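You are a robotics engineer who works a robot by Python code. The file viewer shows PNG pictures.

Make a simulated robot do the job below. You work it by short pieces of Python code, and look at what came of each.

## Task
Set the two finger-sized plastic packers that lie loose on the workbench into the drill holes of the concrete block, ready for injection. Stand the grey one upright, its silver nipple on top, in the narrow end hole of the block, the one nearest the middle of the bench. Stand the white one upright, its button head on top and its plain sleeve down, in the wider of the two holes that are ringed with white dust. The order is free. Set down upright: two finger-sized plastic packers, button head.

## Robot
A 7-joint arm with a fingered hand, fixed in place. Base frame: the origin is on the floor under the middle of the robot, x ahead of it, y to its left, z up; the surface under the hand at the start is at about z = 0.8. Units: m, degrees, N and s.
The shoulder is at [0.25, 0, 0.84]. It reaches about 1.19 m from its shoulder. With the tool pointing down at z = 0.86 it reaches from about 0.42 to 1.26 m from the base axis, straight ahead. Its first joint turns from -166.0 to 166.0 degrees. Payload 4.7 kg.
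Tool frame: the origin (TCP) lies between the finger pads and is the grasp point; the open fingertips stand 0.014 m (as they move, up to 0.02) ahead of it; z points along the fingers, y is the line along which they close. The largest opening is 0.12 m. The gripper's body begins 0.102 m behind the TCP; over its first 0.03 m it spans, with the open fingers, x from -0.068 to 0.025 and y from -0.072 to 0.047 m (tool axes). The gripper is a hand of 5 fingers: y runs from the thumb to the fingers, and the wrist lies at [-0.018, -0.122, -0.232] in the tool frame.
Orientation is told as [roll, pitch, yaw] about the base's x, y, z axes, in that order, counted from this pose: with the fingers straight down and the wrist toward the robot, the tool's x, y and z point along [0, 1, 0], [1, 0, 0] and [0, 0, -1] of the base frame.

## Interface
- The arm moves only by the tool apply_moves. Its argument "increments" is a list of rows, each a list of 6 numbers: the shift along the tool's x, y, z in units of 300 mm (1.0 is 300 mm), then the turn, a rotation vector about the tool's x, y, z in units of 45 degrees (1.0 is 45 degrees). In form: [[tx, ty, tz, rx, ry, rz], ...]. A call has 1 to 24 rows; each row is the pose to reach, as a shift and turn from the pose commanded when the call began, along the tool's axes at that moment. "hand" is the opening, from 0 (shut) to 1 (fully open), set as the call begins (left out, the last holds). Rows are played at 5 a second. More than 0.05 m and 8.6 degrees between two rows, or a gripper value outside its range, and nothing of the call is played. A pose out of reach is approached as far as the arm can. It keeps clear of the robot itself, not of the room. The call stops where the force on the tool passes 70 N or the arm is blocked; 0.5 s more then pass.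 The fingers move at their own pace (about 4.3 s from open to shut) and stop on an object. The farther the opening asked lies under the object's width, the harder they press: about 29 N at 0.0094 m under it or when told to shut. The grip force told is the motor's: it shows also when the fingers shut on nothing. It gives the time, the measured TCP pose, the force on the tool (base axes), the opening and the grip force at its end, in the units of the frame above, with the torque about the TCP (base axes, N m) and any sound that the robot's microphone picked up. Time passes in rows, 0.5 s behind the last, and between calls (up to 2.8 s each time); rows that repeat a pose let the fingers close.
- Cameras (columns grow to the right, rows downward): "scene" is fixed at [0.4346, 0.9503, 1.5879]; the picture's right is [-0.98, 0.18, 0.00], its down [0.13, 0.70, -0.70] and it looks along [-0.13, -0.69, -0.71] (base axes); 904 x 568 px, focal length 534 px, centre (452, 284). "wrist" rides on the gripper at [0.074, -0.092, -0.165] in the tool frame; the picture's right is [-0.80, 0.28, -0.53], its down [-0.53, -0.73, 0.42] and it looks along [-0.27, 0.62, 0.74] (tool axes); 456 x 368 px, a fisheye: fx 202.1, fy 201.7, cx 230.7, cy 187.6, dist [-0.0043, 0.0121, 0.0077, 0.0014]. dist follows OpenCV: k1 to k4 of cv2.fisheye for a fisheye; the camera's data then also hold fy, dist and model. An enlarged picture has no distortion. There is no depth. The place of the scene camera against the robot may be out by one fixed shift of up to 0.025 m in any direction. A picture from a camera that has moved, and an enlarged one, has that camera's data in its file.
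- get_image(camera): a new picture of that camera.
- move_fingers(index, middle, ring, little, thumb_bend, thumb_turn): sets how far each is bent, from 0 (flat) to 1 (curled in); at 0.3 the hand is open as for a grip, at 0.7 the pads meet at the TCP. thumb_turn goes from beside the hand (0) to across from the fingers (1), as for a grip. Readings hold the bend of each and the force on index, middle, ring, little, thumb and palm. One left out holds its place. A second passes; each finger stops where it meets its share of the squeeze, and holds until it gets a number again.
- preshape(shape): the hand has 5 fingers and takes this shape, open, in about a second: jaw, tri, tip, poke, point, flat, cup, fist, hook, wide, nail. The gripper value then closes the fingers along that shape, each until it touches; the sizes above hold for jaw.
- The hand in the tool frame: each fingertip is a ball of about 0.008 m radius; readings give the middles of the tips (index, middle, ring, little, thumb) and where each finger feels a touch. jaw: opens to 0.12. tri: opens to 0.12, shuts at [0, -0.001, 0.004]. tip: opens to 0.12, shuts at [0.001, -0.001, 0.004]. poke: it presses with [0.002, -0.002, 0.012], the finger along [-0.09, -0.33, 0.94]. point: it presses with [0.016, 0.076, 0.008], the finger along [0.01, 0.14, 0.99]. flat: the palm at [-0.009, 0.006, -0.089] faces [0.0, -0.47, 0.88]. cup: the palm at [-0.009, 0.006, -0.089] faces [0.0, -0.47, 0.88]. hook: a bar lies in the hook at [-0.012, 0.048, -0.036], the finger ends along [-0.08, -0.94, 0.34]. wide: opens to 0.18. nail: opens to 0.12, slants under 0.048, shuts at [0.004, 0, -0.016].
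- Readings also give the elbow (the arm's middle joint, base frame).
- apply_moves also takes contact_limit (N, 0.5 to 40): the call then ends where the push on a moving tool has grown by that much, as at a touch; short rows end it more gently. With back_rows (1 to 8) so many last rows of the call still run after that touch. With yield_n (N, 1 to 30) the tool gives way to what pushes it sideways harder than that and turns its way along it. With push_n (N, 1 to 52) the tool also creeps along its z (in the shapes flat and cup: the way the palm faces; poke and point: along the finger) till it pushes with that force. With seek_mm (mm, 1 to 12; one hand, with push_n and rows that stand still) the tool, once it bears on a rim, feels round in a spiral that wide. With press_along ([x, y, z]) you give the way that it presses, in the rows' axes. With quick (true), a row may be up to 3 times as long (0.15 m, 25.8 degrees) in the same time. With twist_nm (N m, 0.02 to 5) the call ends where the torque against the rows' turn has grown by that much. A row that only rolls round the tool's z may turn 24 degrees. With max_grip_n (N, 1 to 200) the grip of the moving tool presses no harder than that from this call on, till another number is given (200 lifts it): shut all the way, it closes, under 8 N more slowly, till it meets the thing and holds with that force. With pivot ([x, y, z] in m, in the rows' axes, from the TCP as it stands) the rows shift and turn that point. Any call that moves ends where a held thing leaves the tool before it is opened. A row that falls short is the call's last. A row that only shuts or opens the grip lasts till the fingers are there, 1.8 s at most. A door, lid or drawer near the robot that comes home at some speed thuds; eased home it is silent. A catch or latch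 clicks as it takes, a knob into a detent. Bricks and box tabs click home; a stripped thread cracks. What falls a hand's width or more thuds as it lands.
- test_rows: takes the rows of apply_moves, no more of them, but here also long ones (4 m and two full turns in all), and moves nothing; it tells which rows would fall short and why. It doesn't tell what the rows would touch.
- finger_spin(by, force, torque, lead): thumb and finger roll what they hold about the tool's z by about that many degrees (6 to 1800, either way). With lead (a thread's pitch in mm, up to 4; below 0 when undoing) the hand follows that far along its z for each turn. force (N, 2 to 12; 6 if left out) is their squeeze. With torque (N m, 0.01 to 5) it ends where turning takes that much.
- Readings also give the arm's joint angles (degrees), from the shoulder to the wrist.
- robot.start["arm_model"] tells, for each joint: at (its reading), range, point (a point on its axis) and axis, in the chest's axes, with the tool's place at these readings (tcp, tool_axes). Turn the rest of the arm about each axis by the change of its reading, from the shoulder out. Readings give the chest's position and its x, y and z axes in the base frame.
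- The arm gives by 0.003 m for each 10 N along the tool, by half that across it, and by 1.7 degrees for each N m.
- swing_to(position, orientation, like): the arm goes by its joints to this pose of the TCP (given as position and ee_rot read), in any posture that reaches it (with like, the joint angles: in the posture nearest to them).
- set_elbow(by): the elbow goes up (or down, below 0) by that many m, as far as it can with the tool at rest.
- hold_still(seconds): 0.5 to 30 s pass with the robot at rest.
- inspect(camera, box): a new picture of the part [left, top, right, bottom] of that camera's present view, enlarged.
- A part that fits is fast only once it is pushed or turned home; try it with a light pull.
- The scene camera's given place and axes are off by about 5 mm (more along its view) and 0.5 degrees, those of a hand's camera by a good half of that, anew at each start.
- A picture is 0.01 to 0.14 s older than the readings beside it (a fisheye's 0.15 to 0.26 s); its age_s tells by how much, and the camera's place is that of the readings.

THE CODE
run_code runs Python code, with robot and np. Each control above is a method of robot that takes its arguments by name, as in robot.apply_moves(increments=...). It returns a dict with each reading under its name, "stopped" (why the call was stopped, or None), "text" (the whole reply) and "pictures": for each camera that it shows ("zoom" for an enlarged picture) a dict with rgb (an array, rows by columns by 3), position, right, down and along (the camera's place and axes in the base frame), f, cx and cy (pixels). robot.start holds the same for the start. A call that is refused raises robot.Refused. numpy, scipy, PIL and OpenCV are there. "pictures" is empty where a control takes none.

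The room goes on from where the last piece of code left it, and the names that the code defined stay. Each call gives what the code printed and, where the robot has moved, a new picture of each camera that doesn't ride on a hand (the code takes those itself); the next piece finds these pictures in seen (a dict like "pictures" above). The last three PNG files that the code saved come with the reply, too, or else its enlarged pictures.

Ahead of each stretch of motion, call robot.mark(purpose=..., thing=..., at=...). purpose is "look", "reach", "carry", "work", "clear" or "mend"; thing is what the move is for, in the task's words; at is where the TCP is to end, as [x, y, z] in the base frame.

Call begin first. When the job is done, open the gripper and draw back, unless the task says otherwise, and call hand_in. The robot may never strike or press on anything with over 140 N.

Request:
begin()

```text
The code runs in /workdir/runs/start0.
t: 0.0
position: [0.1912, 0.5612, 1.0772]
ee_rot: [0.0, 0.0, 0.0]
force: [0.1, 0.6, -0.2]
wrist_torque: [0.02, 0.01, 0.0]
gripper_width: 0.1195
grip_force: 0.1
shape: jaw
bend: [0.3, 0.3, 0.3, 0.3, 0.3, 0.97]
finger forces: [0.0, 0.1, 0.0, 0.0, 0.0, 0.1]
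fingertips: [[0.0068, 0.0677, 0.0039], [-0.0124, 0.0673, 0.0053], [-0.0332, 0.0696, -0.0003], [-0.0505, 0.0669, -0.0216], [0.0, -0.0688, 0.0038]]
joint angles: [-108.4, 10.7, 1.5, 83.4, -35.1, 96.4, 108.1]
elbow: [0.207, 0.1309, 1.3084]
chest position: [0.2494, 0.0004, 0.8401]
chest axes: [[1.0, 0.0004, -0.0001], [-0.0004, 1.0, -0.0001], [0.0001, 0.0001, 1.0]]
at 0 s; pictures: scene
```

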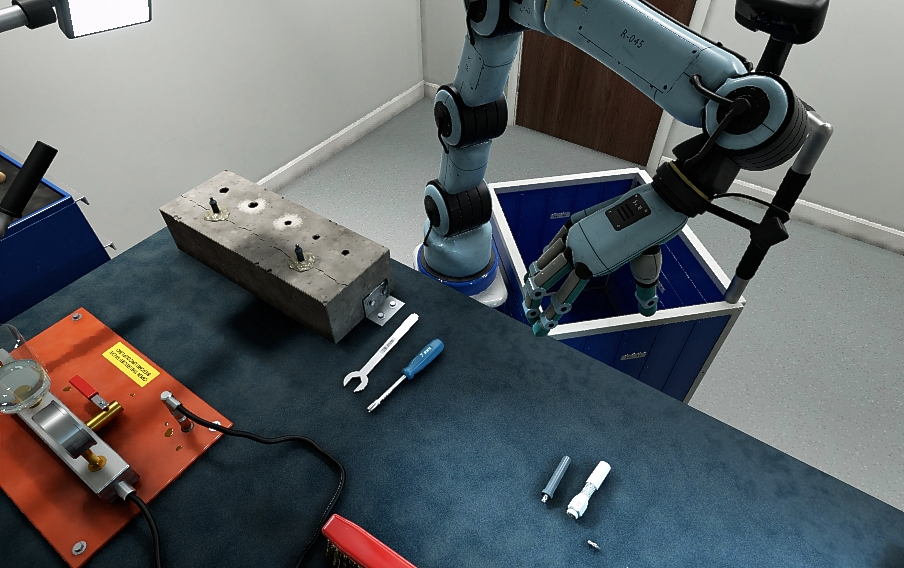

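```python
import json
print(robot.start.keys())
for k,v in robot.start.items():
    if k not in('pictures','text'): print(k,v)
p=robot.start['pictures']['scene']
print({k:v for k,v in p.items() if k!='rgb'})
from PIL import Image
z1=robot.inspect(camera='scene',box=[510,435,640,565])
z2=robot.inspect(camera='scene',box=[190,160,390,300])
w=robot.get_image(camera='wrist')
for n,z in(('z1',z1),('z2',z2)):
    q=z['pictures']['zoom']; print({k:v for k,v in q.items() if k!='rgb'},q['rgb'].shape)
    Image.fromarray(q['rgb']).save(n+'.png')
q=w['pictures']['wrist'];print({k:v for k,v in q.items() if k!='rgb'})
Image.fromarray(q['rgb']).save('w.png')
```

```text
dict_keys(['stopped', 'text', 't', 'position', 'ee_rot', 'force', 'wrist_torque', 'gripper_width', 'grip_force', 'shape', 'bend', 'finger forces', 'fingertips', 'joint angles', 'elbow', 'chest position', 'chest axes', 'pictures', 'arm_model'])
stopped None
t 0.0
position [0.1912, 0.5612, 1.0772]
ee_rot [0.0, 0.0, 0.0]
force [0.1, 0.6, -0.2]
wrist_torque [0.02, 0.01, 0.0]
gripper_width 0.1195
grip_force 0.1
shape jaw
bend [0.3, 0.3, 0.3, 0.3, 0.3, 0.97]
finger forces [0.0, 0.1, 0.0, 0.0, 0.0, 0.1]
fingertips [[0.0068, 0.0677, 0.0039], [-0.0124, 0.0673, 0.0053], [-0.0332, 0.0696, -0.0003], [-0.0505, 0.0669, -0.0216], [0.0, -0.0688, 0.0038]]
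joint angles [-108.4, 10.7, 1.5, 83.4, -35.1, 96.4, 108.1]
elbow [0.207, 0.1309, 1.3084]
chest position [0.2494, 0.0004, 0.8401]
chest axes [[1.0, 0.0004, -0.0001], [-0.0004, 1.0, -0.0001], [0.0001, 0.0001, 1.0]]
arm_model {'at': [-108.41, 10.68, 1.47, 83.39, -35.08, 96.43, 108.1], 'range': [[-164.0, 164.0], [-84.0, 118.0], [-26.0, 95.0], [2.0, 147.0], [-164.0, 164.0], [-115.0, 115.0], [-172.0, 172.0]], 'point': [[0.0, -0.0001, -0.1599], [-0.0001, -0.0001, 0.0001], [-0.0143, 0.0427, 0.2397], [-0.0437, 0.1308, 0.4691], [-0.0885, 0.2653, 0.4981], [-0.1809, 0.543, 0.4698], [-0.1388, 0.543, 0.4139]], 'axis': [[0.0001, 0.0001, -1.0], [-0.9488, -0.3158, -0.0001], [-0.9488, -0.3158, -0.0001], [-0.9488, -0.3158, -0.0001], [-0.3144, 0.9444, -0.0963], [-0.759, -0.311, -0.5721], [0.6018, 0.0004, -0.7986]], 'slides': [False, False, False, False, False, False, False], 'tcp': [-0.0584, 0.5609, 0.2375], 'tool_axes': [[-0.0004, 1.0, 0.0001], [1.0, 0.0004, 0.0], [0.0, 0.0001, -1.0]]}
{'position': array([0.4346, 0.9503, 1.5879]), 'right': array([-0.9838,  0.1794,  0.    ]), 'down': array([ 0.1278,  0.7005, -0.7021]), 'along': array([-0.126 , -0.6907, -0.7121]), 'f': 533.8, 'cx': 452.0, 'cy': 284.0, 'age_s': 0.036}
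{'position': array([0.4346, 0.9503, 1.5879]), 'right': array([-0.9838,  0.1794,  0.    ]), 'down': array([ 0.1278,  0.7005, -0.7021]), 'along': array([-0.126 , -0.6907, -0.7121]), 'f': 2332.2, 'cx': -85.4, 'cy': -659.8, 'age_s': 0.036} (568, 904, 3)
{'position': array([0.4346, 0.9503, 1.5879]), 'right': array([-0.9838,  0.1794,  0.    ]), 'down': array([ 0.1278,  0.7005, -0.7021]), 'along': array([-0.126 , -0.6907, -0.7121]), 'f': 2165.7, 'cx': 1109.3, 'cy': 503.1, 'age_s': 0.036} (568, 904, 3)
{'position': array([0.0993, 0.6354, 1.2423]), 'right': array([ 0.2804, -0.8034,  0.5254]), 'down': array([-0.7318, -0.5331, -0.4245]), 'along': array([ 0.6211, -0.2655, -0.7374]), 'f': 202.1, 'cx': 230.7, 'cy': 187.6, 'fy': 201.7, 'dist': array([-0.0043,  0.0121,  0.0077,  0.0014]), 'model': 'fisheye', 'age_s': 0.196}
at 0 s; pictures: z1.png, z2.png, w.png
```

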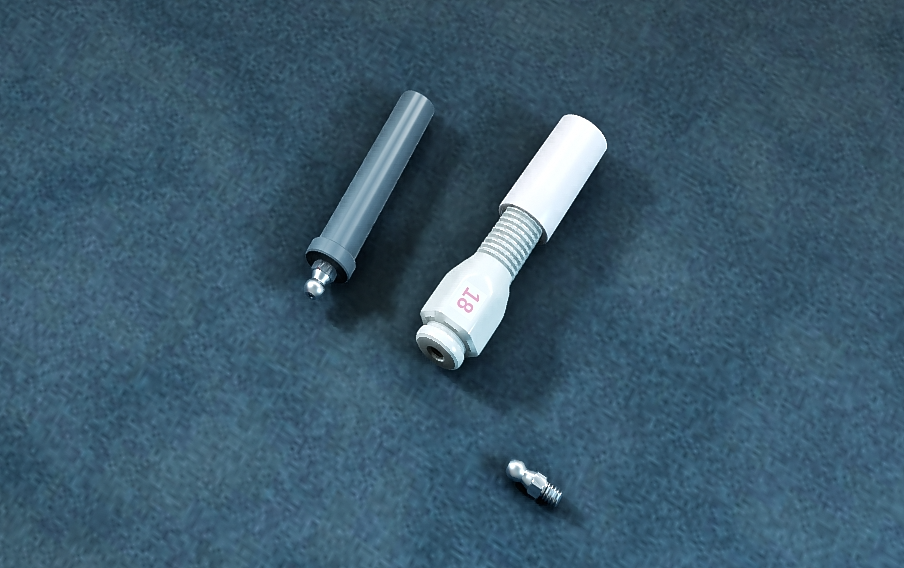

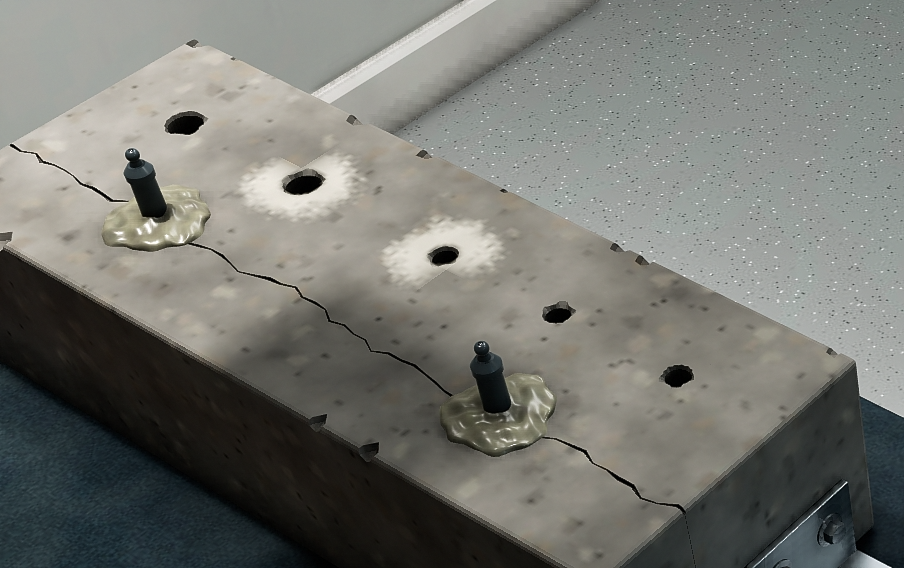

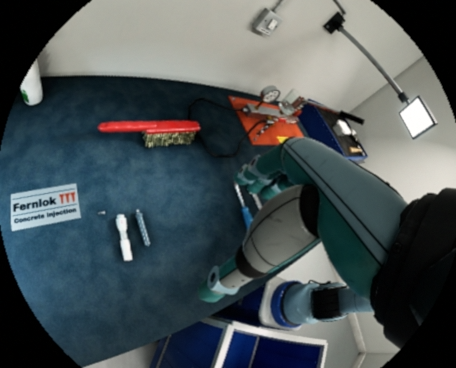

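```python
import cv2
from scipy.spatial.transform import Rotation as Rot
def ray(p,u,v):
    if p.get('model')=='fisheye':
        K=np.array([[p['f'],0,p['cx']],[0,p['fy'],p['cy']],[0,0,1]])
        xd=(u-p['cx'])/p['f']; yd=(v-p['cy'])/p['fy']; td=np.hypot(xd,yd); th=td; k=p['dist']
        for _ in range(30):
            th=td/(1+k[0]*th**2+k[1]*th**4+k[2]*th**6+k[3]*th**8)
        d=np.sin(th)*(xd*np.array(p['right'])+yd*np.array(p['down']))/max(td,1e-9)+np.cos(th)*np.array(p['along'])
    else:
        d=(u-p['cx'])/p['f']*np.array(p['right'])+(v-p['cy'])/p.get('fy',p['f'])*np.array(p['down'])+np.array(p['along'])
    return np.array(p['position'],float),d/np.linalg.norm(d)
def onz(p,u,v,z):
    o,d=ray(p,u,v); return o+d*(z-o[2])/d[2]
def proj(p,X):
    d=np.array(X)-p['position']; x,y,z=d@p['right'],d@p['down'],d@p['along']
    if p.get('model')=='fisheye':
        r=np.hypot(x,y); th=np.arctan2(r,z); k=p['dist']
        td=th*(1+k[0]*th**2+k[1]*th**4+k[2]*th**6+k[3]*th**8)
        return np.array([p['cx']+p['f']*td*x/r,p['cy']+p['fy']*td*y/r])
    return np.array([p['cx']+p['f']*x/z,p['cy']+p.get('fy',p['f'])*y/z])
def tri(rays):
    A=np.zeros((3,3));b=np.zeros(3)
    for o,d in rays:
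        M=np.eye(3)-np.outer(d,d);A+=M;b+=M@o
    X=np.linalg.solve(A,b)
    return X,[np.linalg.norm(np.cross(X-o,d)) for o,d in rays]
def zoom(cam,box,name):
    q=robot.inspect(camera=cam,box=[int(b) for b in box])['pictures']['zoom']
    Image.fromarray(q['rgb']).save(name+'.png'); return q
np.set_printoptions(precision=4,suppress=True)
S0=robot.start['pictures']['scene'];Z1=z1['pictures']['zoom'];Z2=z2['pictures']['zoom'];W0=w['pictures']['wrist']
WZ1=zoom('wrist',[90,198,170,268],'wz1')
print({k:v for k,v in WZ1.items() if k!='rgb'},WZ1['rgb'].shape)
Z3=zoom('scene',[290,230,450,350],'z3')
Z4=zoom('scene',[500,220,690,350],'z4')
```

```text
{'position': array([0.0993, 0.6354, 1.2423]), 'right': array([ 0.2804, -0.8034,  0.5254]), 'down': array([-0.7318, -0.5331, -0.4245]), 'along': array([ 0.6211, -0.2655, -0.7374]), 'f': 784.0, 'cx': 698.7, 'cy': 7.2, 'age_s': 0.196} (456, 456, 3)
at 0 s; pictures: wz1.png, z3.png, z4.png
```

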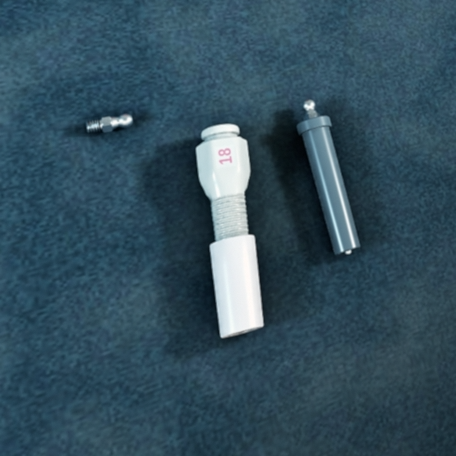

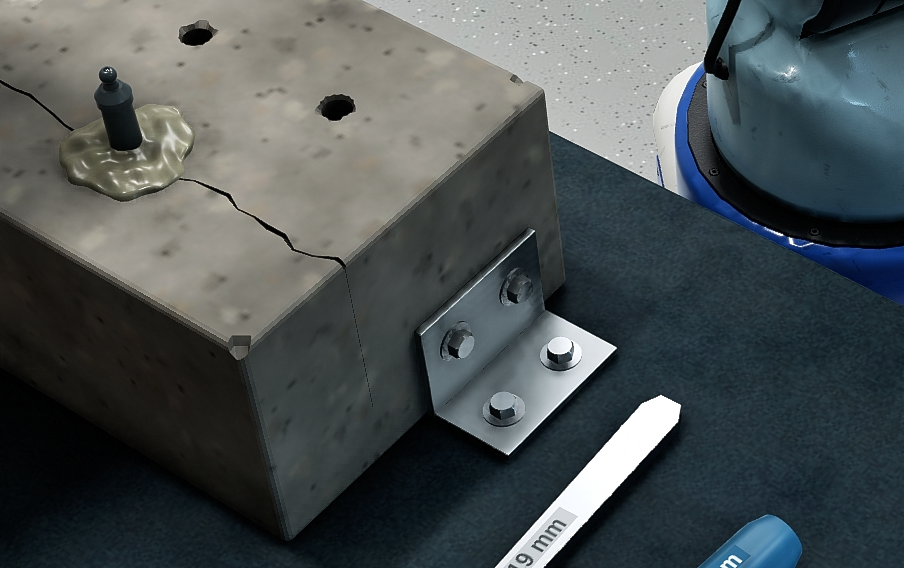

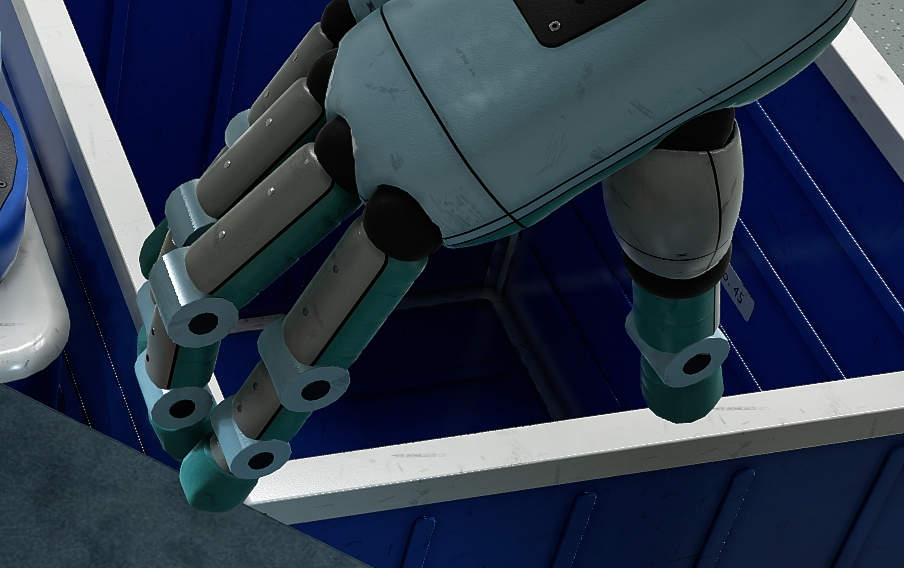

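```python
R0=np.array([[0,1,0],[1,0,0],[0,0,-1.]]).T
def Rof(rpy): return Rot.from_euler('xyz',rpy,degrees=True).as_matrix()@R0
def rpyof(R): return Rot.from_matrix(R@R0.T).as_euler('xyz',degrees=True)
P=np.array(robot.start['position'])
for t in robot.start['fingertips']:
    X=P+R0@t; print(X,proj(Z4,X),proj(W0,X))
print('nipple grey',tri([ray(Z1,315,287),ray(WZ1,309.5,105.5)]))
print('loose nipple',tri([ray(Z1,516,469),ray(WZ1,126,120.5)]))
print('18',tri([ray(Z1,468,300),ray(WZ1,225,156)]))
for z in(0.8,0.81):
  print(z,'grey',onz(Z1,315,287,z),onz(Z1,418,103,z),onz(WZ1,309.5,105.5,z),onz(WZ1,347,249,z))
  print(z,'white',onz(Z1,437,353,z),onz(Z1,583,135,z),onz(WZ1,220,129,z),onz(WZ1,242,331,z))
# block
for z in (0.79,0.8,0.81):
    b1=onz(Z3,288,541,z); b2=onz(Z3,566,283,z); print(b1,b2,np.linalg.norm(b1-b2))
    print(tri([ray(Z3,240,350),(b1,np.array([0,0,1.]))]),tri([ray(Z3,543,88),(b2,np.array([0,0,1.]))]))
print(onz(S0,690,403,0.8),onz(S0,903,513,0.8),onz(S0,168,228,0.8),onz(S0,0,325,0.8))
```

```text
[0.2589 0.568  1.0733] [199.8043 533.4787] [239.1452 179.9925]
[0.2585 0.5488 1.0719] [181.1417 484.2595] [250.788  189.2232]
[0.2608 0.528  1.0775] [155.2189 418.4876] [266.6115 194.7921]
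[0.2581 0.5107 1.0988] [155.0718 324.2287] [288.0232 196.8302]
[0.1224 0.5612 1.0734] [647.8802 448.2284] [204.7958 295.2887]
nipple grey (array([0.251 , 0.6631, 0.83  ]), [np.float64(0.0020546814280263948), np.float64(0.0020546814280266584)])
loose nipple (array([0.2064, 0.7251, 0.8235]), [np.float64(0.004280515316523579), np.float64(0.004280515316523641)])
18 (array([0.2077, 0.6796, 0.8418]), [np.float64(0.0030331885147820404), np.float64(0.00303318851478198)])
0.8 grey [0.2426 0.6536 0.8   ] [0.1865 0.5965 0.8   ] [0.2634 0.6634 0.8   ] [0.2073 0.6076 0.8   ]
0.8 white [0.2093 0.682  0.8   ] [0.1328 0.6186 0.8   ] [0.2316 0.6914 0.8   ] [0.1557 0.629  0.8   ]
0.81 grey [0.245  0.6573 0.81  ] [0.1896 0.601  0.81  ] [0.2597 0.6627 0.81  ] [0.2049 0.6082 0.81  ]
0.81 white [0.2121 0.6854 0.81  ] [0.1366 0.6228 0.81  ] [0.2286 0.6901 0.81  ] [0.1545 0.6291 0.81  ]
[0.5389 0.2942 0.79  ] [0.4148 0.1714 0.79  ] 0.17456178109910153
(array([0.5389, 0.2942, 0.9029]), [np.float64(3.3276778498723424e-05), np.float64(3.327677849862929e-05)]) (array([0.415 , 0.1714, 0.9043]), [np.float64(0.0002619287257480052), np.float64(0.0002619287257479881)])
[0.5376 0.3024 0.8   ] [0.415  0.1812 0.8   ] 0.17237401595185145
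(array([0.5376, 0.3024, 0.9114]), [np.float64(3.285972399926785e-05), np.float64(3.2859723999431626e-05)]) (array([0.4153, 0.1812, 0.9128]), [np.float64(0.0002586459995197558), np.float64(0.0002586459995198474)])
[0.5362 0.3106 0.81  ] [0.4153 0.1909 0.81  ] 0.17018625080460112
(array([0.5363, 0.3106, 0.92  ]), [np.float64(3.2442669500125185e-05), np.float64(3.244266950000596e-05)]) (array([0.4155, 0.1909, 0.9214]), [np.float64(0.0002553632732916243), np.float64(0.00025536327329159507)])
[-0.0517  0.538   0.8   ] [-0.267   0.7648  0.8   ] [ 0.9085 -0.1106  0.8   ] [1.1719 0.139  0.8   ]
at 0 s; pictures: none, as the robot has not moved
```

```python
Z5=zoom('scene',[660,150,850,290],'z5')
Z6=zoom('scene',[400,170,590,320],'z6')
WZ2=zoom('wrist',[170,140,330,320],'wz2')
print(proj(Z5,W0['position']),Z5['f'],Z4['f'])
for t in robot.start['fingertips']:
    X=P+R0@t; print(X,proj(WZ2,X))
```

```text
[393.1008 454.6788] 2165.7 2332.2
[0.2589 0.568  1.0733] [189.3302  91.8383]
[0.2585 0.5488 1.0719] [213.04   110.6066]
[0.2608 0.528  1.0775] [245.7817 122.0655]
[0.2581 0.5107 1.0988] [291.6885 126.5782]
[0.1224 0.5612 1.0734] [113.715  350.9159]
at 0 s; pictures: z5.png, z6.png, wz2.png
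```

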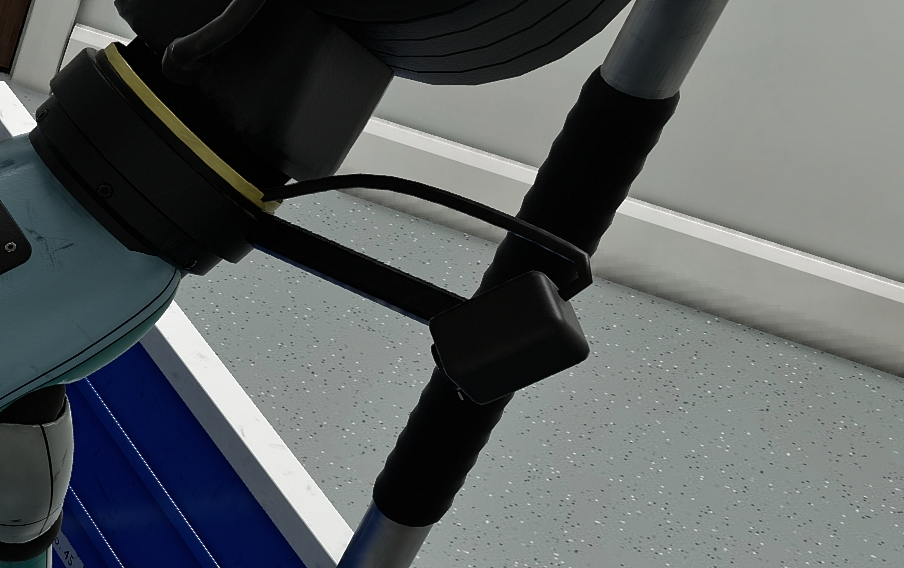

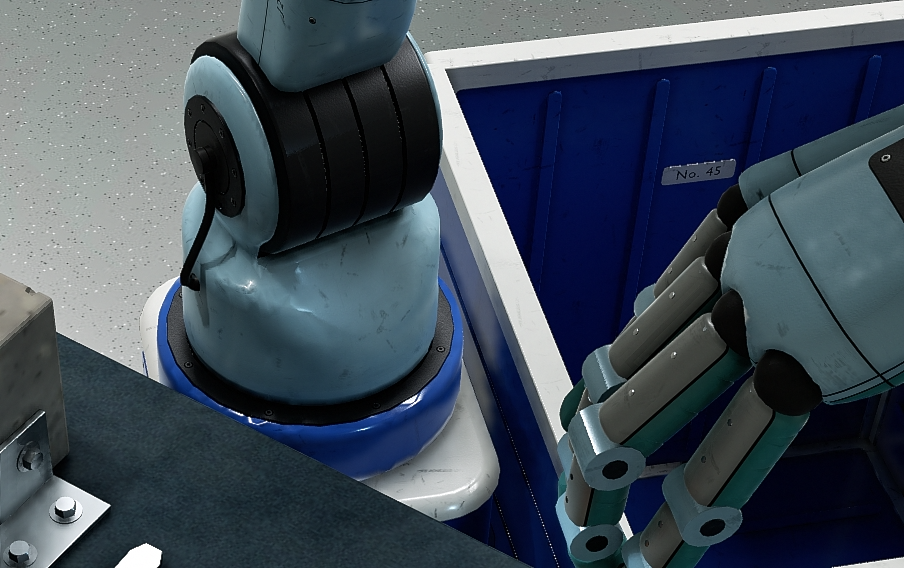

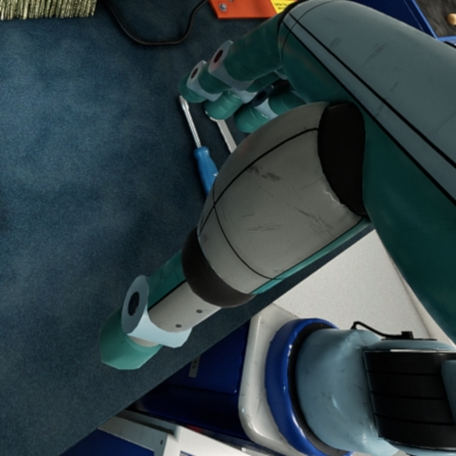

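```python
from scipy.optimize import least_squares
def corr(p,dt,dr):
    q=dict(p);M=Rot.from_rotvec(dr).as_matrix()
    q['position']=np.array(p['position'])+dt
    for k in('right','down','along'): q[k]=M@np.array(p[k])
    return q
ft=np.array(robot.start['fingertips'])
def res(x):
    dt,dr=x[:3],x[3:6];r=list(dt/0.015)+list(dr/np.radians(0.4))
    for p,X,uv,s in((Z4,P+R0@ft[0],(215,480),8),(Z4,P+R0@ft[4],(682,394),8),(Z5,W0['position'],(450,372),15)):
        r+=list((proj(corr(p,dt,dr),X)-uv)/s)
    for a,b in(((315,287),(309.5,105.5)),((516,469),(126,120.5)),((468,300),(225,156))):
        o1,d1=ray(corr(Z1,dt,dr),*a);o2,d2=ray(WZ1,*b);n=np.cross(d1,d2);n/=np.linalg.norm(n)
        r.append((o1-o2)@n/0.004)
    return r
s=least_squares(res,np.zeros(6));print(s.x,np.array(res(s.x)))
SC=lambda p:corr(p,s.x[:3],s.x[3:])
print('nipple grey',tri([ray(SC(Z1),315,287),ray(WZ1,309.5,105.5)]))
print('loose nipple',tri([ray(SC(Z1),516,469),ray(WZ1,126,120.5)]))
print('18',tri([ray(SC(Z1),468,300),ray(WZ1,225,156)]))
for zt in(0.80,0.81):
    b1=onz(SC(Z3),288,541,zt);top=tri([ray(SC(Z3),240,350),(b1,np.array([0,0,1.]))])[0];print(top)
    for n,uv in dict(hG=(678,376),h2=(557,314),h3=(444,256),hW=(303,184),h5=(185,124),gp1=(497,408),gp2=(153,212),c1=(855,360),c2=(192,40),c3=(0,245)).items():
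        print(n,onz(SC(Z2),*uv,top[2]))
AM=robot.start['arm_model'];CH=np.array(robot.start['chest position'])
def fk(q,full=False):
    R=np.eye(3);t=np.zeros(3);pts=[]
    for i in range(7):
        p=np.array(AM['point'][i]);a=np.array(AM['axis'][i]);a/=np.linalg.norm(a)
        pts.append(R@p+t+CH)
        M=Rot.from_rotvec(a*np.radians(q[i]-AM['at'][i])).as_matrix()
        t=t+R@(p-M@p);R=R@M
    X=R@AM['tcp']+t+CH;Rt=R@np.array(AM['tool_axes']).T
    return (X,Rt,np.array(pts)) if full else (X,Rt)
lo,hi=np.array(AM['range']).T
def ik(X,R,q0):
    def f(q):
        x,r=fk(q);return np.r_[(x-X)*1000,Rot.from_matrix(r@R.T).as_rotvec()*300,(q-q0)*0.003]
    o=least_squares(f,np.clip(q0,lo+.1,hi-.1),bounds=(lo,hi));return o.x,np.linalg.norm(o.fun[:6])
DN=np.array([0,0,-1.])
def Rpick(d,a):
    a=np.radians(a);x=d*np.cos(a)-DN*np.sin(a);z=d*np.sin(a)+DN*np.cos(a);return np.c_[x,np.cross(z,x),z]
def Rins(az,a):
    e=np.array([np.cos(np.radians(az)),np.sin(np.radians(az)),0]);a=np.radians(a)
    x=DN*np.cos(a)-e*np.sin(a);z=DN*np.sin(a)+e*np.cos(a);return np.c_[x,np.cross(z,x),z]
q0=np.array(robot.start['joint angles'])
def ikpath(X0,Ra,X1,Rb,q,n=10):
    rv=Rot.from_matrix(Rb@Ra.T).as_rotvec();em=0
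    for t in np.linspace(0,1,n+1)[1:]:
        q,e=ik(X0+(X1-X0)*t,Rot.from_rotvec(rv*t).as_matrix()@Ra,q);em=max(em,e)
    return q,e,em,np.degrees(np.linalg.norm(rv))
Xp=np.array([0.23,0.67,0.82]);Rp=Rpick(np.array([-.74,-.67,0])/np.hypot(.74,.67),28)
qp,e,em,an=ikpath(P,R0,Xp,Rp,q0);print(qp,e,em,an)
for H in([0.47,0.22,0.97],[0.64,0.08,0.97]):
    print(H)
    for az in range(-180,180,30):
        q,e,em,an=ikpath(Xp+[0,0,.15],Rp,np.array(H),Rins(az,28),qp)
        print(az,q.round(0),round(e,1),round(em,1),round(an),fk(q,True)[2][5])
```

```text
[-0.0006 -0.0032 -0.0269 -0.0034 -0.0055 -0.0021] [-0.0429 -0.2115 -1.7953 -0.4819 -0.7948 -0.2953  0.6688  0.5086  0.119
  0.1411  0.1109  0.1509 -0.639  -0.7762 -0.6699]
nipple grey (array([0.2567, 0.6634, 0.816 ]), [np.float64(0.0012780400730909804), np.float64(0.0012780400730910272)])
loose nipple (array([0.2119, 0.7259, 0.8097]), [np.float64(0.0015523596713351469), np.float64(0.0015523596713352635)])
18 (array([0.2131, 0.68  , 0.826 ]), [np.float64(0.001339817931560314), np.float64(0.0013398179315600972)])
[0.5364 0.3164 0.9075]
hG [0.4971 0.194  0.9075]
h2 [0.5507 0.1397 0.9075]
h3 [0.6039 0.0858 0.9075]
hW [0.675  0.0141 0.9075]
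h5 [ 0.739  -0.0502  0.9075]
gp1 [0.5773 0.2003 0.9075]
gp2 [0.746  0.0235 0.9075]
c1 [0.4174 0.1981 0.9075]
c2 [ 0.7441 -0.1301  0.9075]
c3 [0.8158 0.0365 0.9075]
[0.5351 0.3247 0.9161]
hG [0.4963 0.2039 0.9161]
h2 [0.5492 0.1503 0.9161]
h3 [0.6017 0.0971 0.9161]
hW [0.6719 0.0263 0.9161]
h5 [ 0.735  -0.0371  0.9161]
gp1 [0.5754 0.2101 0.9161]
gp2 [0.7419 0.0357 0.9161]
c1 [0.4176 0.208  0.9161]
c2 [ 0.74   -0.1159  0.9161]
c3 [0.8108 0.0484 0.9161]
[-76.7943  23.7408  18.6886  80.3142  50.9259  65.835  -71.4602] 4.273681200384634e-05 0.00022077037346681492 133.66339887225246
[0.47, 0.22, 0.97]
-180 [ -60.   14.  -26.  125.   27.  115. -172.] 347.1 347.1 151 [0.4792 0.4028 1.1957]
-150 [ -82.  -15.   24.  107.   14.  115. -172.] 422.8 422.8 171 [0.3049 0.4174 1.1636]
-120 [-65.   0.  18. 106. -36. 114.  76.] 0.0 0.0 167 [0.4623 0.4516 1.0948]
-90 [-77.  -9.  21. 114. -50. 103.  65.] 0.0 0.0 147 [0.3475 0.4167 1.0948]
-60 [-87. -23.  24. 124. -63.  90.  56.] 0.0 0.0 127 [0.2655 0.3291 1.0948]
-30 [-93. -42.  27. 134. -74.  73.  43.] 0.0 0.0 110 [0.2384 0.2123 1.0948]
0 [-76. -68.  34. 138. -71.  35.  10.] 0.0 0.0 97 [0.2733 0.0975 1.0948]
30 [  -8.  -69.   37.  135.   72.   60. -166.] 0.0 0.0 91 [0.3609 0.0155 1.0948]
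60 [   2.  -84.   83.   98.   66.   99. -172.] 9.0 9.0 91 [ 0.4794 -0.0066  1.1018]
90 [  -9.  -74.   95.   73.   61.  115. -172.] 57.7 57.7 99 [0.5715 0.0497 1.1323]
120 [ -26.  -64.   95.   63.   54.  115. -172.] 145.2 145.2 113 [0.5883 0.1673 1.1461]
150 [ -43.  -58.   92.   61.   46.  115. -172.] 245.5 245.5 131 [0.5443 0.2719 1.1551]
[0.64, 0.08, 0.97]
-180 [ -38.   18.  -10.  113.   10.  115. -172.] 453.3 453.3 151 [0.6754 0.3348 1.1218]
-150 [ -47.   24.   15.  147.  -70.   79. -172.] 485.8 485.8 171 [0.443  0.2053 0.7919]
-120 [-39.  -1.  20. 106. -55.  99.  60.] 0.0 0.0 167 [0.6323 0.3116 1.0948]
-90 [-46. -16.  24. 117. -69.  82.  52.] 0.0 0.0 147 [0.5175 0.2767 1.0948]
-60 [-45. -36.  31. 127. -82.  58.  42.] 0.0 0.0 127 [0.4355 0.1891 1.0948]
-30 [-24. -67.  51. 123. -68.  14.   0.] 0.0 0.0 110 [0.4084 0.0723 1.0948]
0 [  12.  -61.   49.  123.   78.   49. -171.] 0.0 0.0 97 [ 0.4433 -0.0425  1.0948]
30 [  24.  -76.   93.   82.   68.   91. -172.] 0.0 0.0 91 [ 0.5309 -0.1245  1.0948]
60 [  18.  -55.   95.   56.   61.  113. -172.] 56.0 56.0 91 [ 0.6548 -0.1297  1.134 ]
90 [   5.  -46.   95.   46.   55.  115. -172.] 141.5 141.5 99 [ 0.7187 -0.0434  1.1429]
120 [  -7.  -41.   91.   45.   47.  115. -172.] 254.6 254.6 113 [0.7342 0.0628 1.1502]
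150 [ -22.  -16.   50.   73.   30.  115. -172.] 363.2 363.2 131 [0.7406 0.1996 1.1678]
at 0 s; pictures: none, as the robot has not moved
```

```python
ZW=zoom('scene',[555,455,625,525],'zw')
robot.mark(purpose='reach',thing='white packer',at=[0.213,0.680,0.82])
r=robot.preshape(shape='tip');print(r['text'])
Z7=zoom('scene',[500,220,690,350],'z7')
WZ3=zoom('wrist',[170,140,330,320],'wz3')
```

```text
t: 0.9
position: [0.1913, 0.5612, 1.0773]
ee_rot: [0.0, 0.0, 0.0]
force: [0.4, 0.2, -0.3]
wrist_torque: [-0.03, 0.01, -0.01]
gripper_width: 0.1158
grip_force: 0.1
shape: tip
bend: [0.31, 0.9, 0.94, 0.92, 0.31, 0.97]
finger forces: [0.0, 0.0, 0.1, 0.0, 0.0, 0.0]
fingertips: [[0.0006, 0.0643, 0.0048], [-0.0112, -0.005, -0.0501], [-0.0302, -0.0083, -0.0645], [-0.0426, -0.0109, -0.0655], [-0.0001, -0.0693, 0.0023]]
joint angles: [-108.4, 10.7, 1.5, 83.4, -35.1, 96.5, 108.1]
elbow: [0.207, 0.1309, 1.3084]
chest position: [0.2494, 0.0003, 0.8401]
chest axes: [[1.0, -0.0001, -0.0001], [0.0001, 1.0, -0.0001], [0.0001, 0.0001, 1.0]]
at 1 s; pictures: scene, zw.png, z7.png, wz3.png
```

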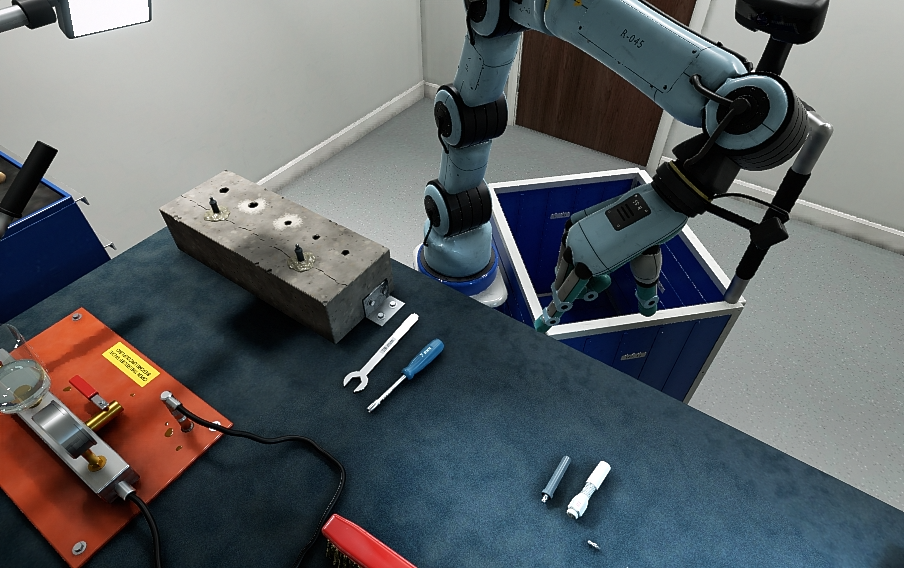

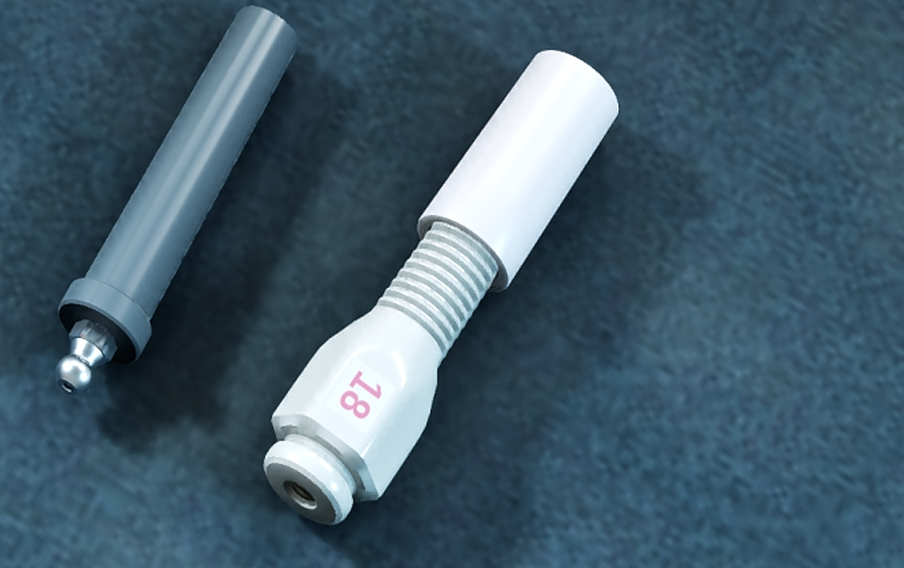

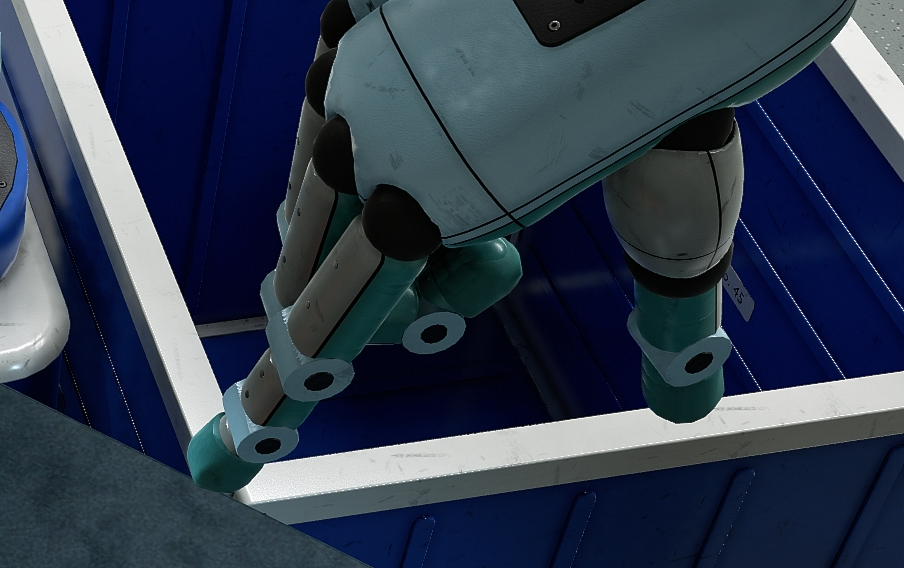

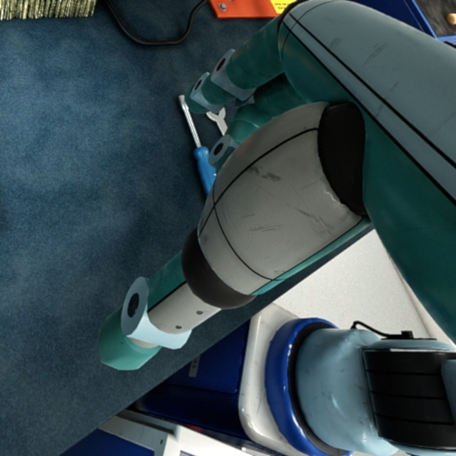

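```python
ST={'X':np.array(r['position']),'R':Rof(r['ee_rot']),'r':r}
def rows_for(poses):
    X0,Ra=ST['X'],ST['R'];out=[]
    for X,R in poses:
        out.append([float(v) for v in np.r_[Ra.T@(X-X0)/0.3,np.degrees(Rot.from_matrix(Ra.T@R).as_rotvec())/45]])
    return out
def show(r):
    print({k:r.get(k) for k in('t','stopped','position','ee_rot','force','wrist_torque','gripper_width','grip_force','finger forces','joint angles')})
    print('tips',r['fingertips'][0],r['fingertips'][4])
    for k in r:
        if k not in robot.start: print(k,r[k])
def play(poses,**kw):
    r=robot.apply_moves(increments=rows_for(poses),**kw)
    if r['stopped'] or 'push_n' in kw or 'yield_n' in kw:
        ST['X'],ST['R']=np.array(r['position']),Rof(r['ee_rot'])
    else: ST['X'],ST['R']=np.array(poses[-1][0],float),poses[-1][1]
    ST['r']=r;show(r);return r
def ease(n,ramp=0.25):
    t=(np.arange(n)+.5)/n;v=np.minimum(1,np.minimum(t,1-t)/ramp);return np.cumsum(v)/v.sum()
def path(X1,R1=None,n=None,via=(),rs=(0,1),X0=None,Ra=None):
    X0=ST['X'] if X0 is None else X0;Ra=ST['R'] if Ra is None else Ra
    R1=Ra if R1 is None else R1
    C=np.array([X0,*via,X1],float);rv=Rot.from_matrix(R1@Ra.T).as_rotvec();out=[]
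    for t in ease(n):
        c=C.copy()
        while len(c)>1:c=c[:-1]*(1-t)+c[1:]*t
        u=np.clip((t-rs[0])/(rs[1]-rs[0]),0,1)
        out.append((c[0],Rot.from_rotvec(rv*u).as_matrix()@Ra))
    return out
def unit(v): v=np.array(v,float);return v/np.linalg.norm(v)
A=25
dW=unit([-0.772,-0.636,0]);RW=Rpick(dW,A)
ps=path(np.array([0.214,0.680,0.875]),RW,24,via=[[0.214,0.68,1.0]])
print(robot.test_rows(increments=rows_for(ps))['text'])
r=play(ps,hand=0.29)
W1=robot.get_image(camera='wrist')['pictures']['wrist'];Image.fromarray(W1['rgb']).resize((912,736)).save('w.png')
c=proj(W1,[0.205,0.655,0.815]);print(c)
WZ4=zoom('wrist',[c[0]-55,c[1]-55,c[0]+55,c[1]+55],'wz4')
Z8=zoom('scene',[510,410,650,530],'z8');r8=r
```

```text
every row is in reach
fingertips at the last pose, as now bent (base frame): [[0.171, 0.727, 0.871], [0.241, 0.696, 0.916], [0.261, 0.708, 0.92], [0.273, 0.714, 0.917], [0.258, 0.626, 0.873]]
{'t': 6.2, 'stopped': None, 'position': [0.2131, 0.6808, 0.8758], 'ee_rot': [25.1, -0.1, 129.5], 'force': [0.1, -0.9, 0.7], 'wrist_torque': [0.0, 0.01, -0.02], 'gripper_width': 0.0352, 'grip_force': 0.0, 'finger forces': [0.0, 0.0, 0.0, 0.0, 0.1, 0.0], 'joint angles': [-78.8, 21.9, 14.0, 81.5, 49.3, 64.0, -65.5]}
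tips [0.0004, 0.0253, 0.0055] [-0.0009, -0.0275, 0.0031]
joints allow a turn about the tool's z of [160.0, -80.0]
[200.8622 254.5314]
at 6 s; pictures: scene, w.png, wz4.png, z8.png
```

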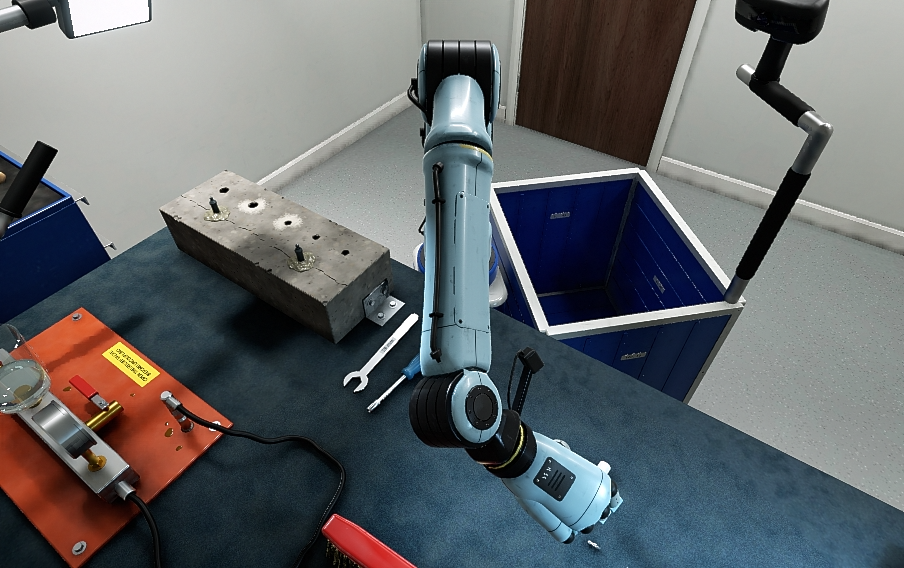

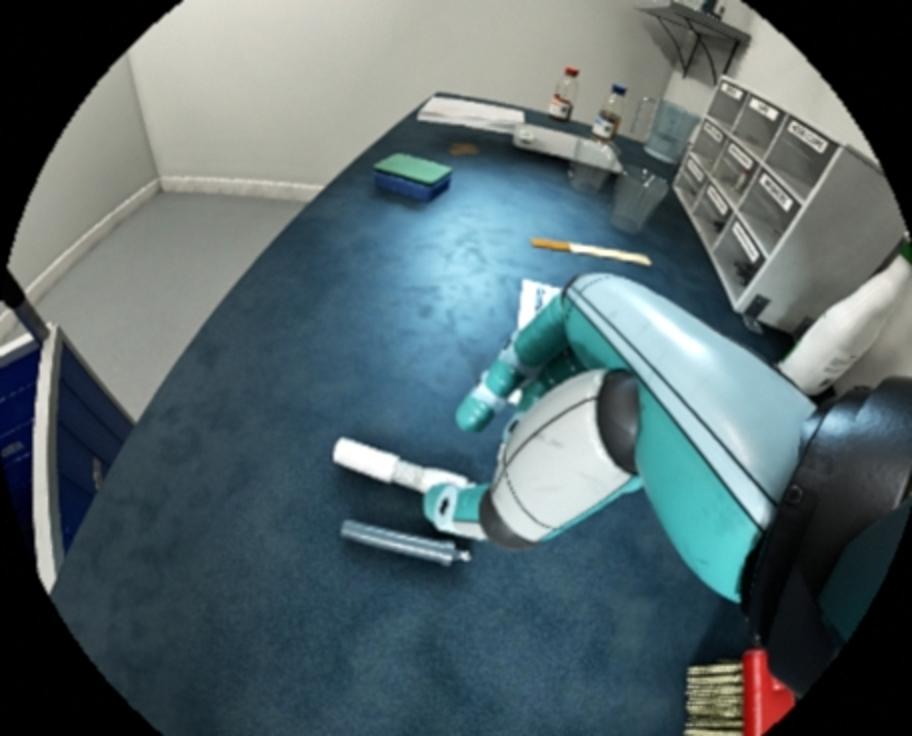

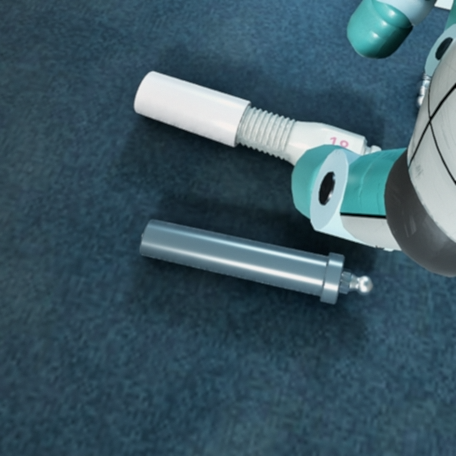

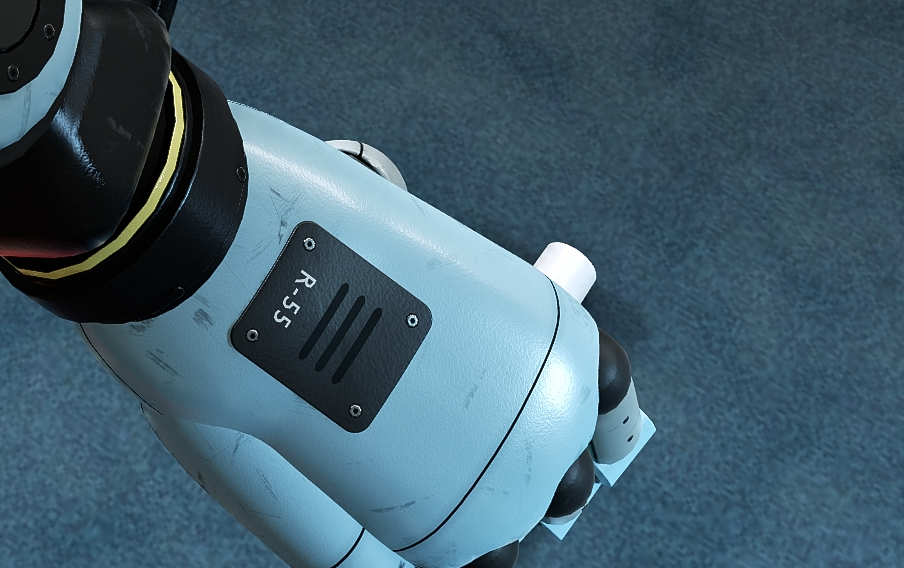

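```python
def pose_of(r): return np.array(r['position']),Rof(r['ee_rot'])
def wc(p,R,x): return corr(p,R@x[6:9],R@x[9:12])
def sc(p,x): return corr(p,x[0:3],x[3:6])
def cam(p,R,x): return sc(p,x) if R is None else wc(p,R,x)
X8,R8=pose_of(r8)
OBS={
'gn':[(ZW,None,(74,372),2),(WZ1,R0,(309.5,105.5),1),(WZ4,R8,(364,285),1.5)],
'18':[(ZW,None,(361,395),3),(WZ1,R0,(225,156),1),(WZ4,R8,(339,144),2.5)],
'we':[(ZW,None,(578.5,82),4),(WZ1,R0,(242,331.5),1),(WZ4,R8,(143,91),1.5)],
'ws':[(ZW,None,(463.5,253.5),4),(WZ1,R0,(231.5,239.5),1),(WZ4,R8,(241.5,124),1.5)],
'ge':[(ZW,None,(269,25),4),(WZ1,R0,(347,249.5),1),(WZ4,R8,(146,237),1.5)],
'ln':[(Z1,None,(516,469),2),(WZ1,R0,(126,120.5),1)],
}
KN=[(Z4,None,P+R0@ft[0],(215,480),10),(Z4,None,P+R0@ft[4],(682,394),10),
    (WZ4,R8,X8+R8@r8['fingertips'][0],(372,34),5),(WZ2,R0,P+R0@ft[0],(193,89),4),(WZ2,R0,P+R0@ft[4],(122,348),8)]
def bundle():
    names=list(OBS)
    def f(x):
        r=list(x[:3]/0.015)+list(x[3:6]/np.radians(0.35))+list(x[6:9]/0.002)+list(x[9:12]/np.radians(0.2))
        for p,R,X,uv,sg in KN: r+=list((proj(cam(p,R,x),X)-uv)/sg)
        for i,n in enumerate(names):
            for p,R,uv,sg in OBS[n]: r+=list((proj(cam(p,R,x),x[12+3*i:15+3*i])-uv)/sg)
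        return r
    x0=np.r_[s.x,np.zeros(6)]
    x0=np.r_[x0,np.concatenate([tri([ray(cam(p,R,x0),*uv) for p,R,uv,sg in OBS[n]])[0] for n in names])]
    o=least_squares(f,x0,x_scale=0.001);C=np.linalg.inv(o.jac.T@o.jac);sd=np.sqrt(np.diag(C))
    print(o.x[:12],sd[:12]);print(o.fun.round(1))
    pts={n:o.x[12+3*i:15+3*i] for i,n in enumerate(names)}
    for i,n in enumerate(names):print(n,pts[n],sd[12+3*i:15+3*i])
    return o.x[:12],pts
CX,PT=bundle()
print(unit(PT['ws']-PT['we']),np.linalg.norm(PT['ws']-PT['we']),unit(PT['18']-PT['we']),np.linalg.norm(PT['18']-PT['we']),unit(PT['gn']-PT['ge']),np.linalg.norm(PT['gn']-PT['ge']))
q=wc(WZ4,R8,CX)
print('dia w',np.linalg.norm(np.cross(PT['ws']-q['position'],ray(q,249,101)[1]))*2,'dia g',np.linalg.norm(np.cross(PT['ge']-q['position'],ray(q,151,219)[1]))*2)
print('head',onz(sc(ZW,CX),301,494,PT['ws'][2]))
for i in(0,4):print(proj(q,X8+R8@r8['fingertips'][i]),proj(WZ4,X8+R8@r8['fingertips'][i]))
print(R8.T@(WZ4['position']-X8))
WZ5=zoom('wrist',[195,185,275,280],'wz5')
for i in(0,4):print(proj(wc(WZ5,R8,CX),X8+R8@r8['fingertips'][i]),WZ5['f'])
```

```text
[-0.003  -0.008  -0.0306  0.0048 -0.0013  0.0004  0.0027 -0.0043 -0.0013
  0.0032  0.0031 -0.0006] [0.0044 0.0052 0.0052 0.0052 0.0047 0.0046 0.001  0.0011 0.0014 0.003
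 0.0028 0.0032]
[-0.2 -0.5 -2.   0.8 -0.2  0.1  1.4 -2.2 -0.7  0.9  0.9 -0.2 -0.3 -0.5
 -0.3 -0.6 -0.5 -0.1  0.6  0.2  0.3 -0.9  0.5 -0.3 -0.7 -0.1  0.3  1.1
 -0.  -0.1 -0.2 -0.1 -0.2  0.2 -0.4  0.4  0.1  0.  -0.2 -0.4 -0.3  0.1
  0.3  0.4  0.5 -0.4 -0.1  0.7  0.2 -0.2 -0.5 -0.3 -0.2 -0.1 -0.1  0. ]
gn [0.2523 0.6669 0.815 ] [0.0006 0.0006 0.0032]
18 [0.2087 0.6832 0.8256] [0.0006 0.0006 0.0031]
we [0.1481 0.6331 0.8148] [0.0008 0.0005 0.003 ]
ws [0.1798 0.6594 0.8154] [0.0007 0.0005 0.003 ]
ge [0.1986 0.6123 0.813 ] [0.0006 0.0006 0.0032]
ln [0.2074 0.7291 0.8099] [0.0007 0.0009 0.0034]
[0.7695 0.6385 0.0152] 0.041152972765748495 [0.7631 0.6316 0.1367] 0.07940187007657112 [0.701  0.7127 0.0262] 0.07665633324296446
dia w 0.017413854590325812 dia g 0.011515881939715932
head [0.2212 0.6937 0.8154]
[369.7236  33.3135] [358.787   39.2434]
[327.4058 182.5966] [313.8338 193.1361]
[ 0.0725 -0.092  -0.1653]
[225.3585 105.9065] 885.6
[169.3562 303.4635] 885.6
at 6 s; pictures: wz5.png
```

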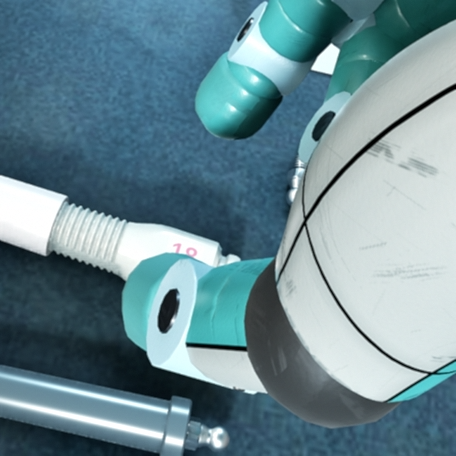

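```python
g=robot.get_image(camera='wrist');print(g['text'])
q=g['pictures']['wrist'];print({k:v for k,v in q.items() if k!='rgb'});print(WZ4['position'],WZ5['position'],W1['position'])
Cm=R0.T@np.c_[W0['right'],W0['down'],W0['along']];Ct=R0.T@(W0['position']-P)
def tool_from_cam(p):
    R=np.c_[p['right'],p['down'],p['along']]@np.linalg.inv(Cm);R=Rot.from_matrix(R).as_matrix()
    return p['position']-R@Ct,R
for p in(W1,WZ4,WZ5,q):
    X,R=tool_from_cam(p);print(X,rpyof(R))
print(ST['X'],rpyof(ST['R']))
```

```text
taken
{'position': array([0.2753, 0.6124, 1.0561]), 'right': array([0.555 , 0.8206, 0.1358]), 'down': array([ 0.6982, -0.371 , -0.6122]), 'along': array([-0.4521,  0.4346, -0.779 ]), 'f': 202.1, 'cx': 230.7, 'cy': 187.6, 'fy': 201.7, 'dist': array([-0.0043,  0.0121,  0.0077,  0.0014]), 'model': 'fisheye', 'age_s': 0.185}
[0.2753 0.6124 1.0561] [0.2753 0.6124 1.0561] [0.2753 0.6124 1.0561]
[0.2144 0.6818 0.8753] [ 25.0936  -0.1321 129.5061]
[0.2144 0.6818 0.8753] [ 25.0936  -0.1321 129.5061]
[0.2144 0.6818 0.8753] [ 25.0936  -0.1321 129.5061]
[0.2144 0.6818 0.8753] [ 25.0936  -0.1321 129.5061]
[0.214 0.68  0.875] [ 25.       0.     129.4829]
at 6 s; pictures: none, as the robot has not moved
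```

```python
dW=unit([-0.770,-0.638,0]);RW=Rpick(dW,A)
mid=np.array([-0.0003,-0.001,0.0043])
GW=np.array([0.2087,0.6832,0.8158])-RW@mid
print(GW)
robot.mark(purpose='reach',thing='white packer',at=GW.tolist())
r=play(path(GW+[0,0,0.018],RW,5),hand=0.25)
r9=r;X9,R9=pose_of(r)
WZ6=zoom('wrist',[140,180,270,310],'wz6')
print(tool_from_cam(WZ6)[0],R9.T@(WZ6['position']-X9))
q=wc(WZ6,R9,CX)
for n in PT:print(n,proj(q,PT[n]))
for i in(0,4):print(proj(q,X9+R9@r9['fingertips'][i]))
```

```text
[0.2093 0.685  0.8198]
{'t': 7.5, 'stopped': None, 'position': [0.2078, 0.6839, 0.8375], 'ee_rot': [25.2, -0.1, 129.5], 'force': [-1.0, 0.0, 0.0], 'wrist_torque': [-0.04, -0.02, 0.01], 'gripper_width': 0.0295, 'grip_force': 0.1, 'finger forces': [0.1, 0.0, 0.0, 0.0, 0.0, 0.0], 'joint angles': [-79.3, 23.2, 15.8, 82.1, 50.9, 61.4, -68.3]}
tips [0.0006, 0.0229, 0.0052] [-0.0004, -0.024, 0.003]
joints allow a turn about the tool's z of [170.0, -80.0]
[0.2093 0.6849 0.8377] [ 0.0728 -0.092  -0.1659]
gn [347.7419 295.5256]
18 [320.1236 154.895 ]
we [126.5359 103.6093]
ws [224.7298 135.5665]
ge [127.2561 245.6547]
ln [402.5938 117.3148]
[332.7764  89.4721]
[300.4652 202.4989]
at 8 s; pictures: scene, wz6.png
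```

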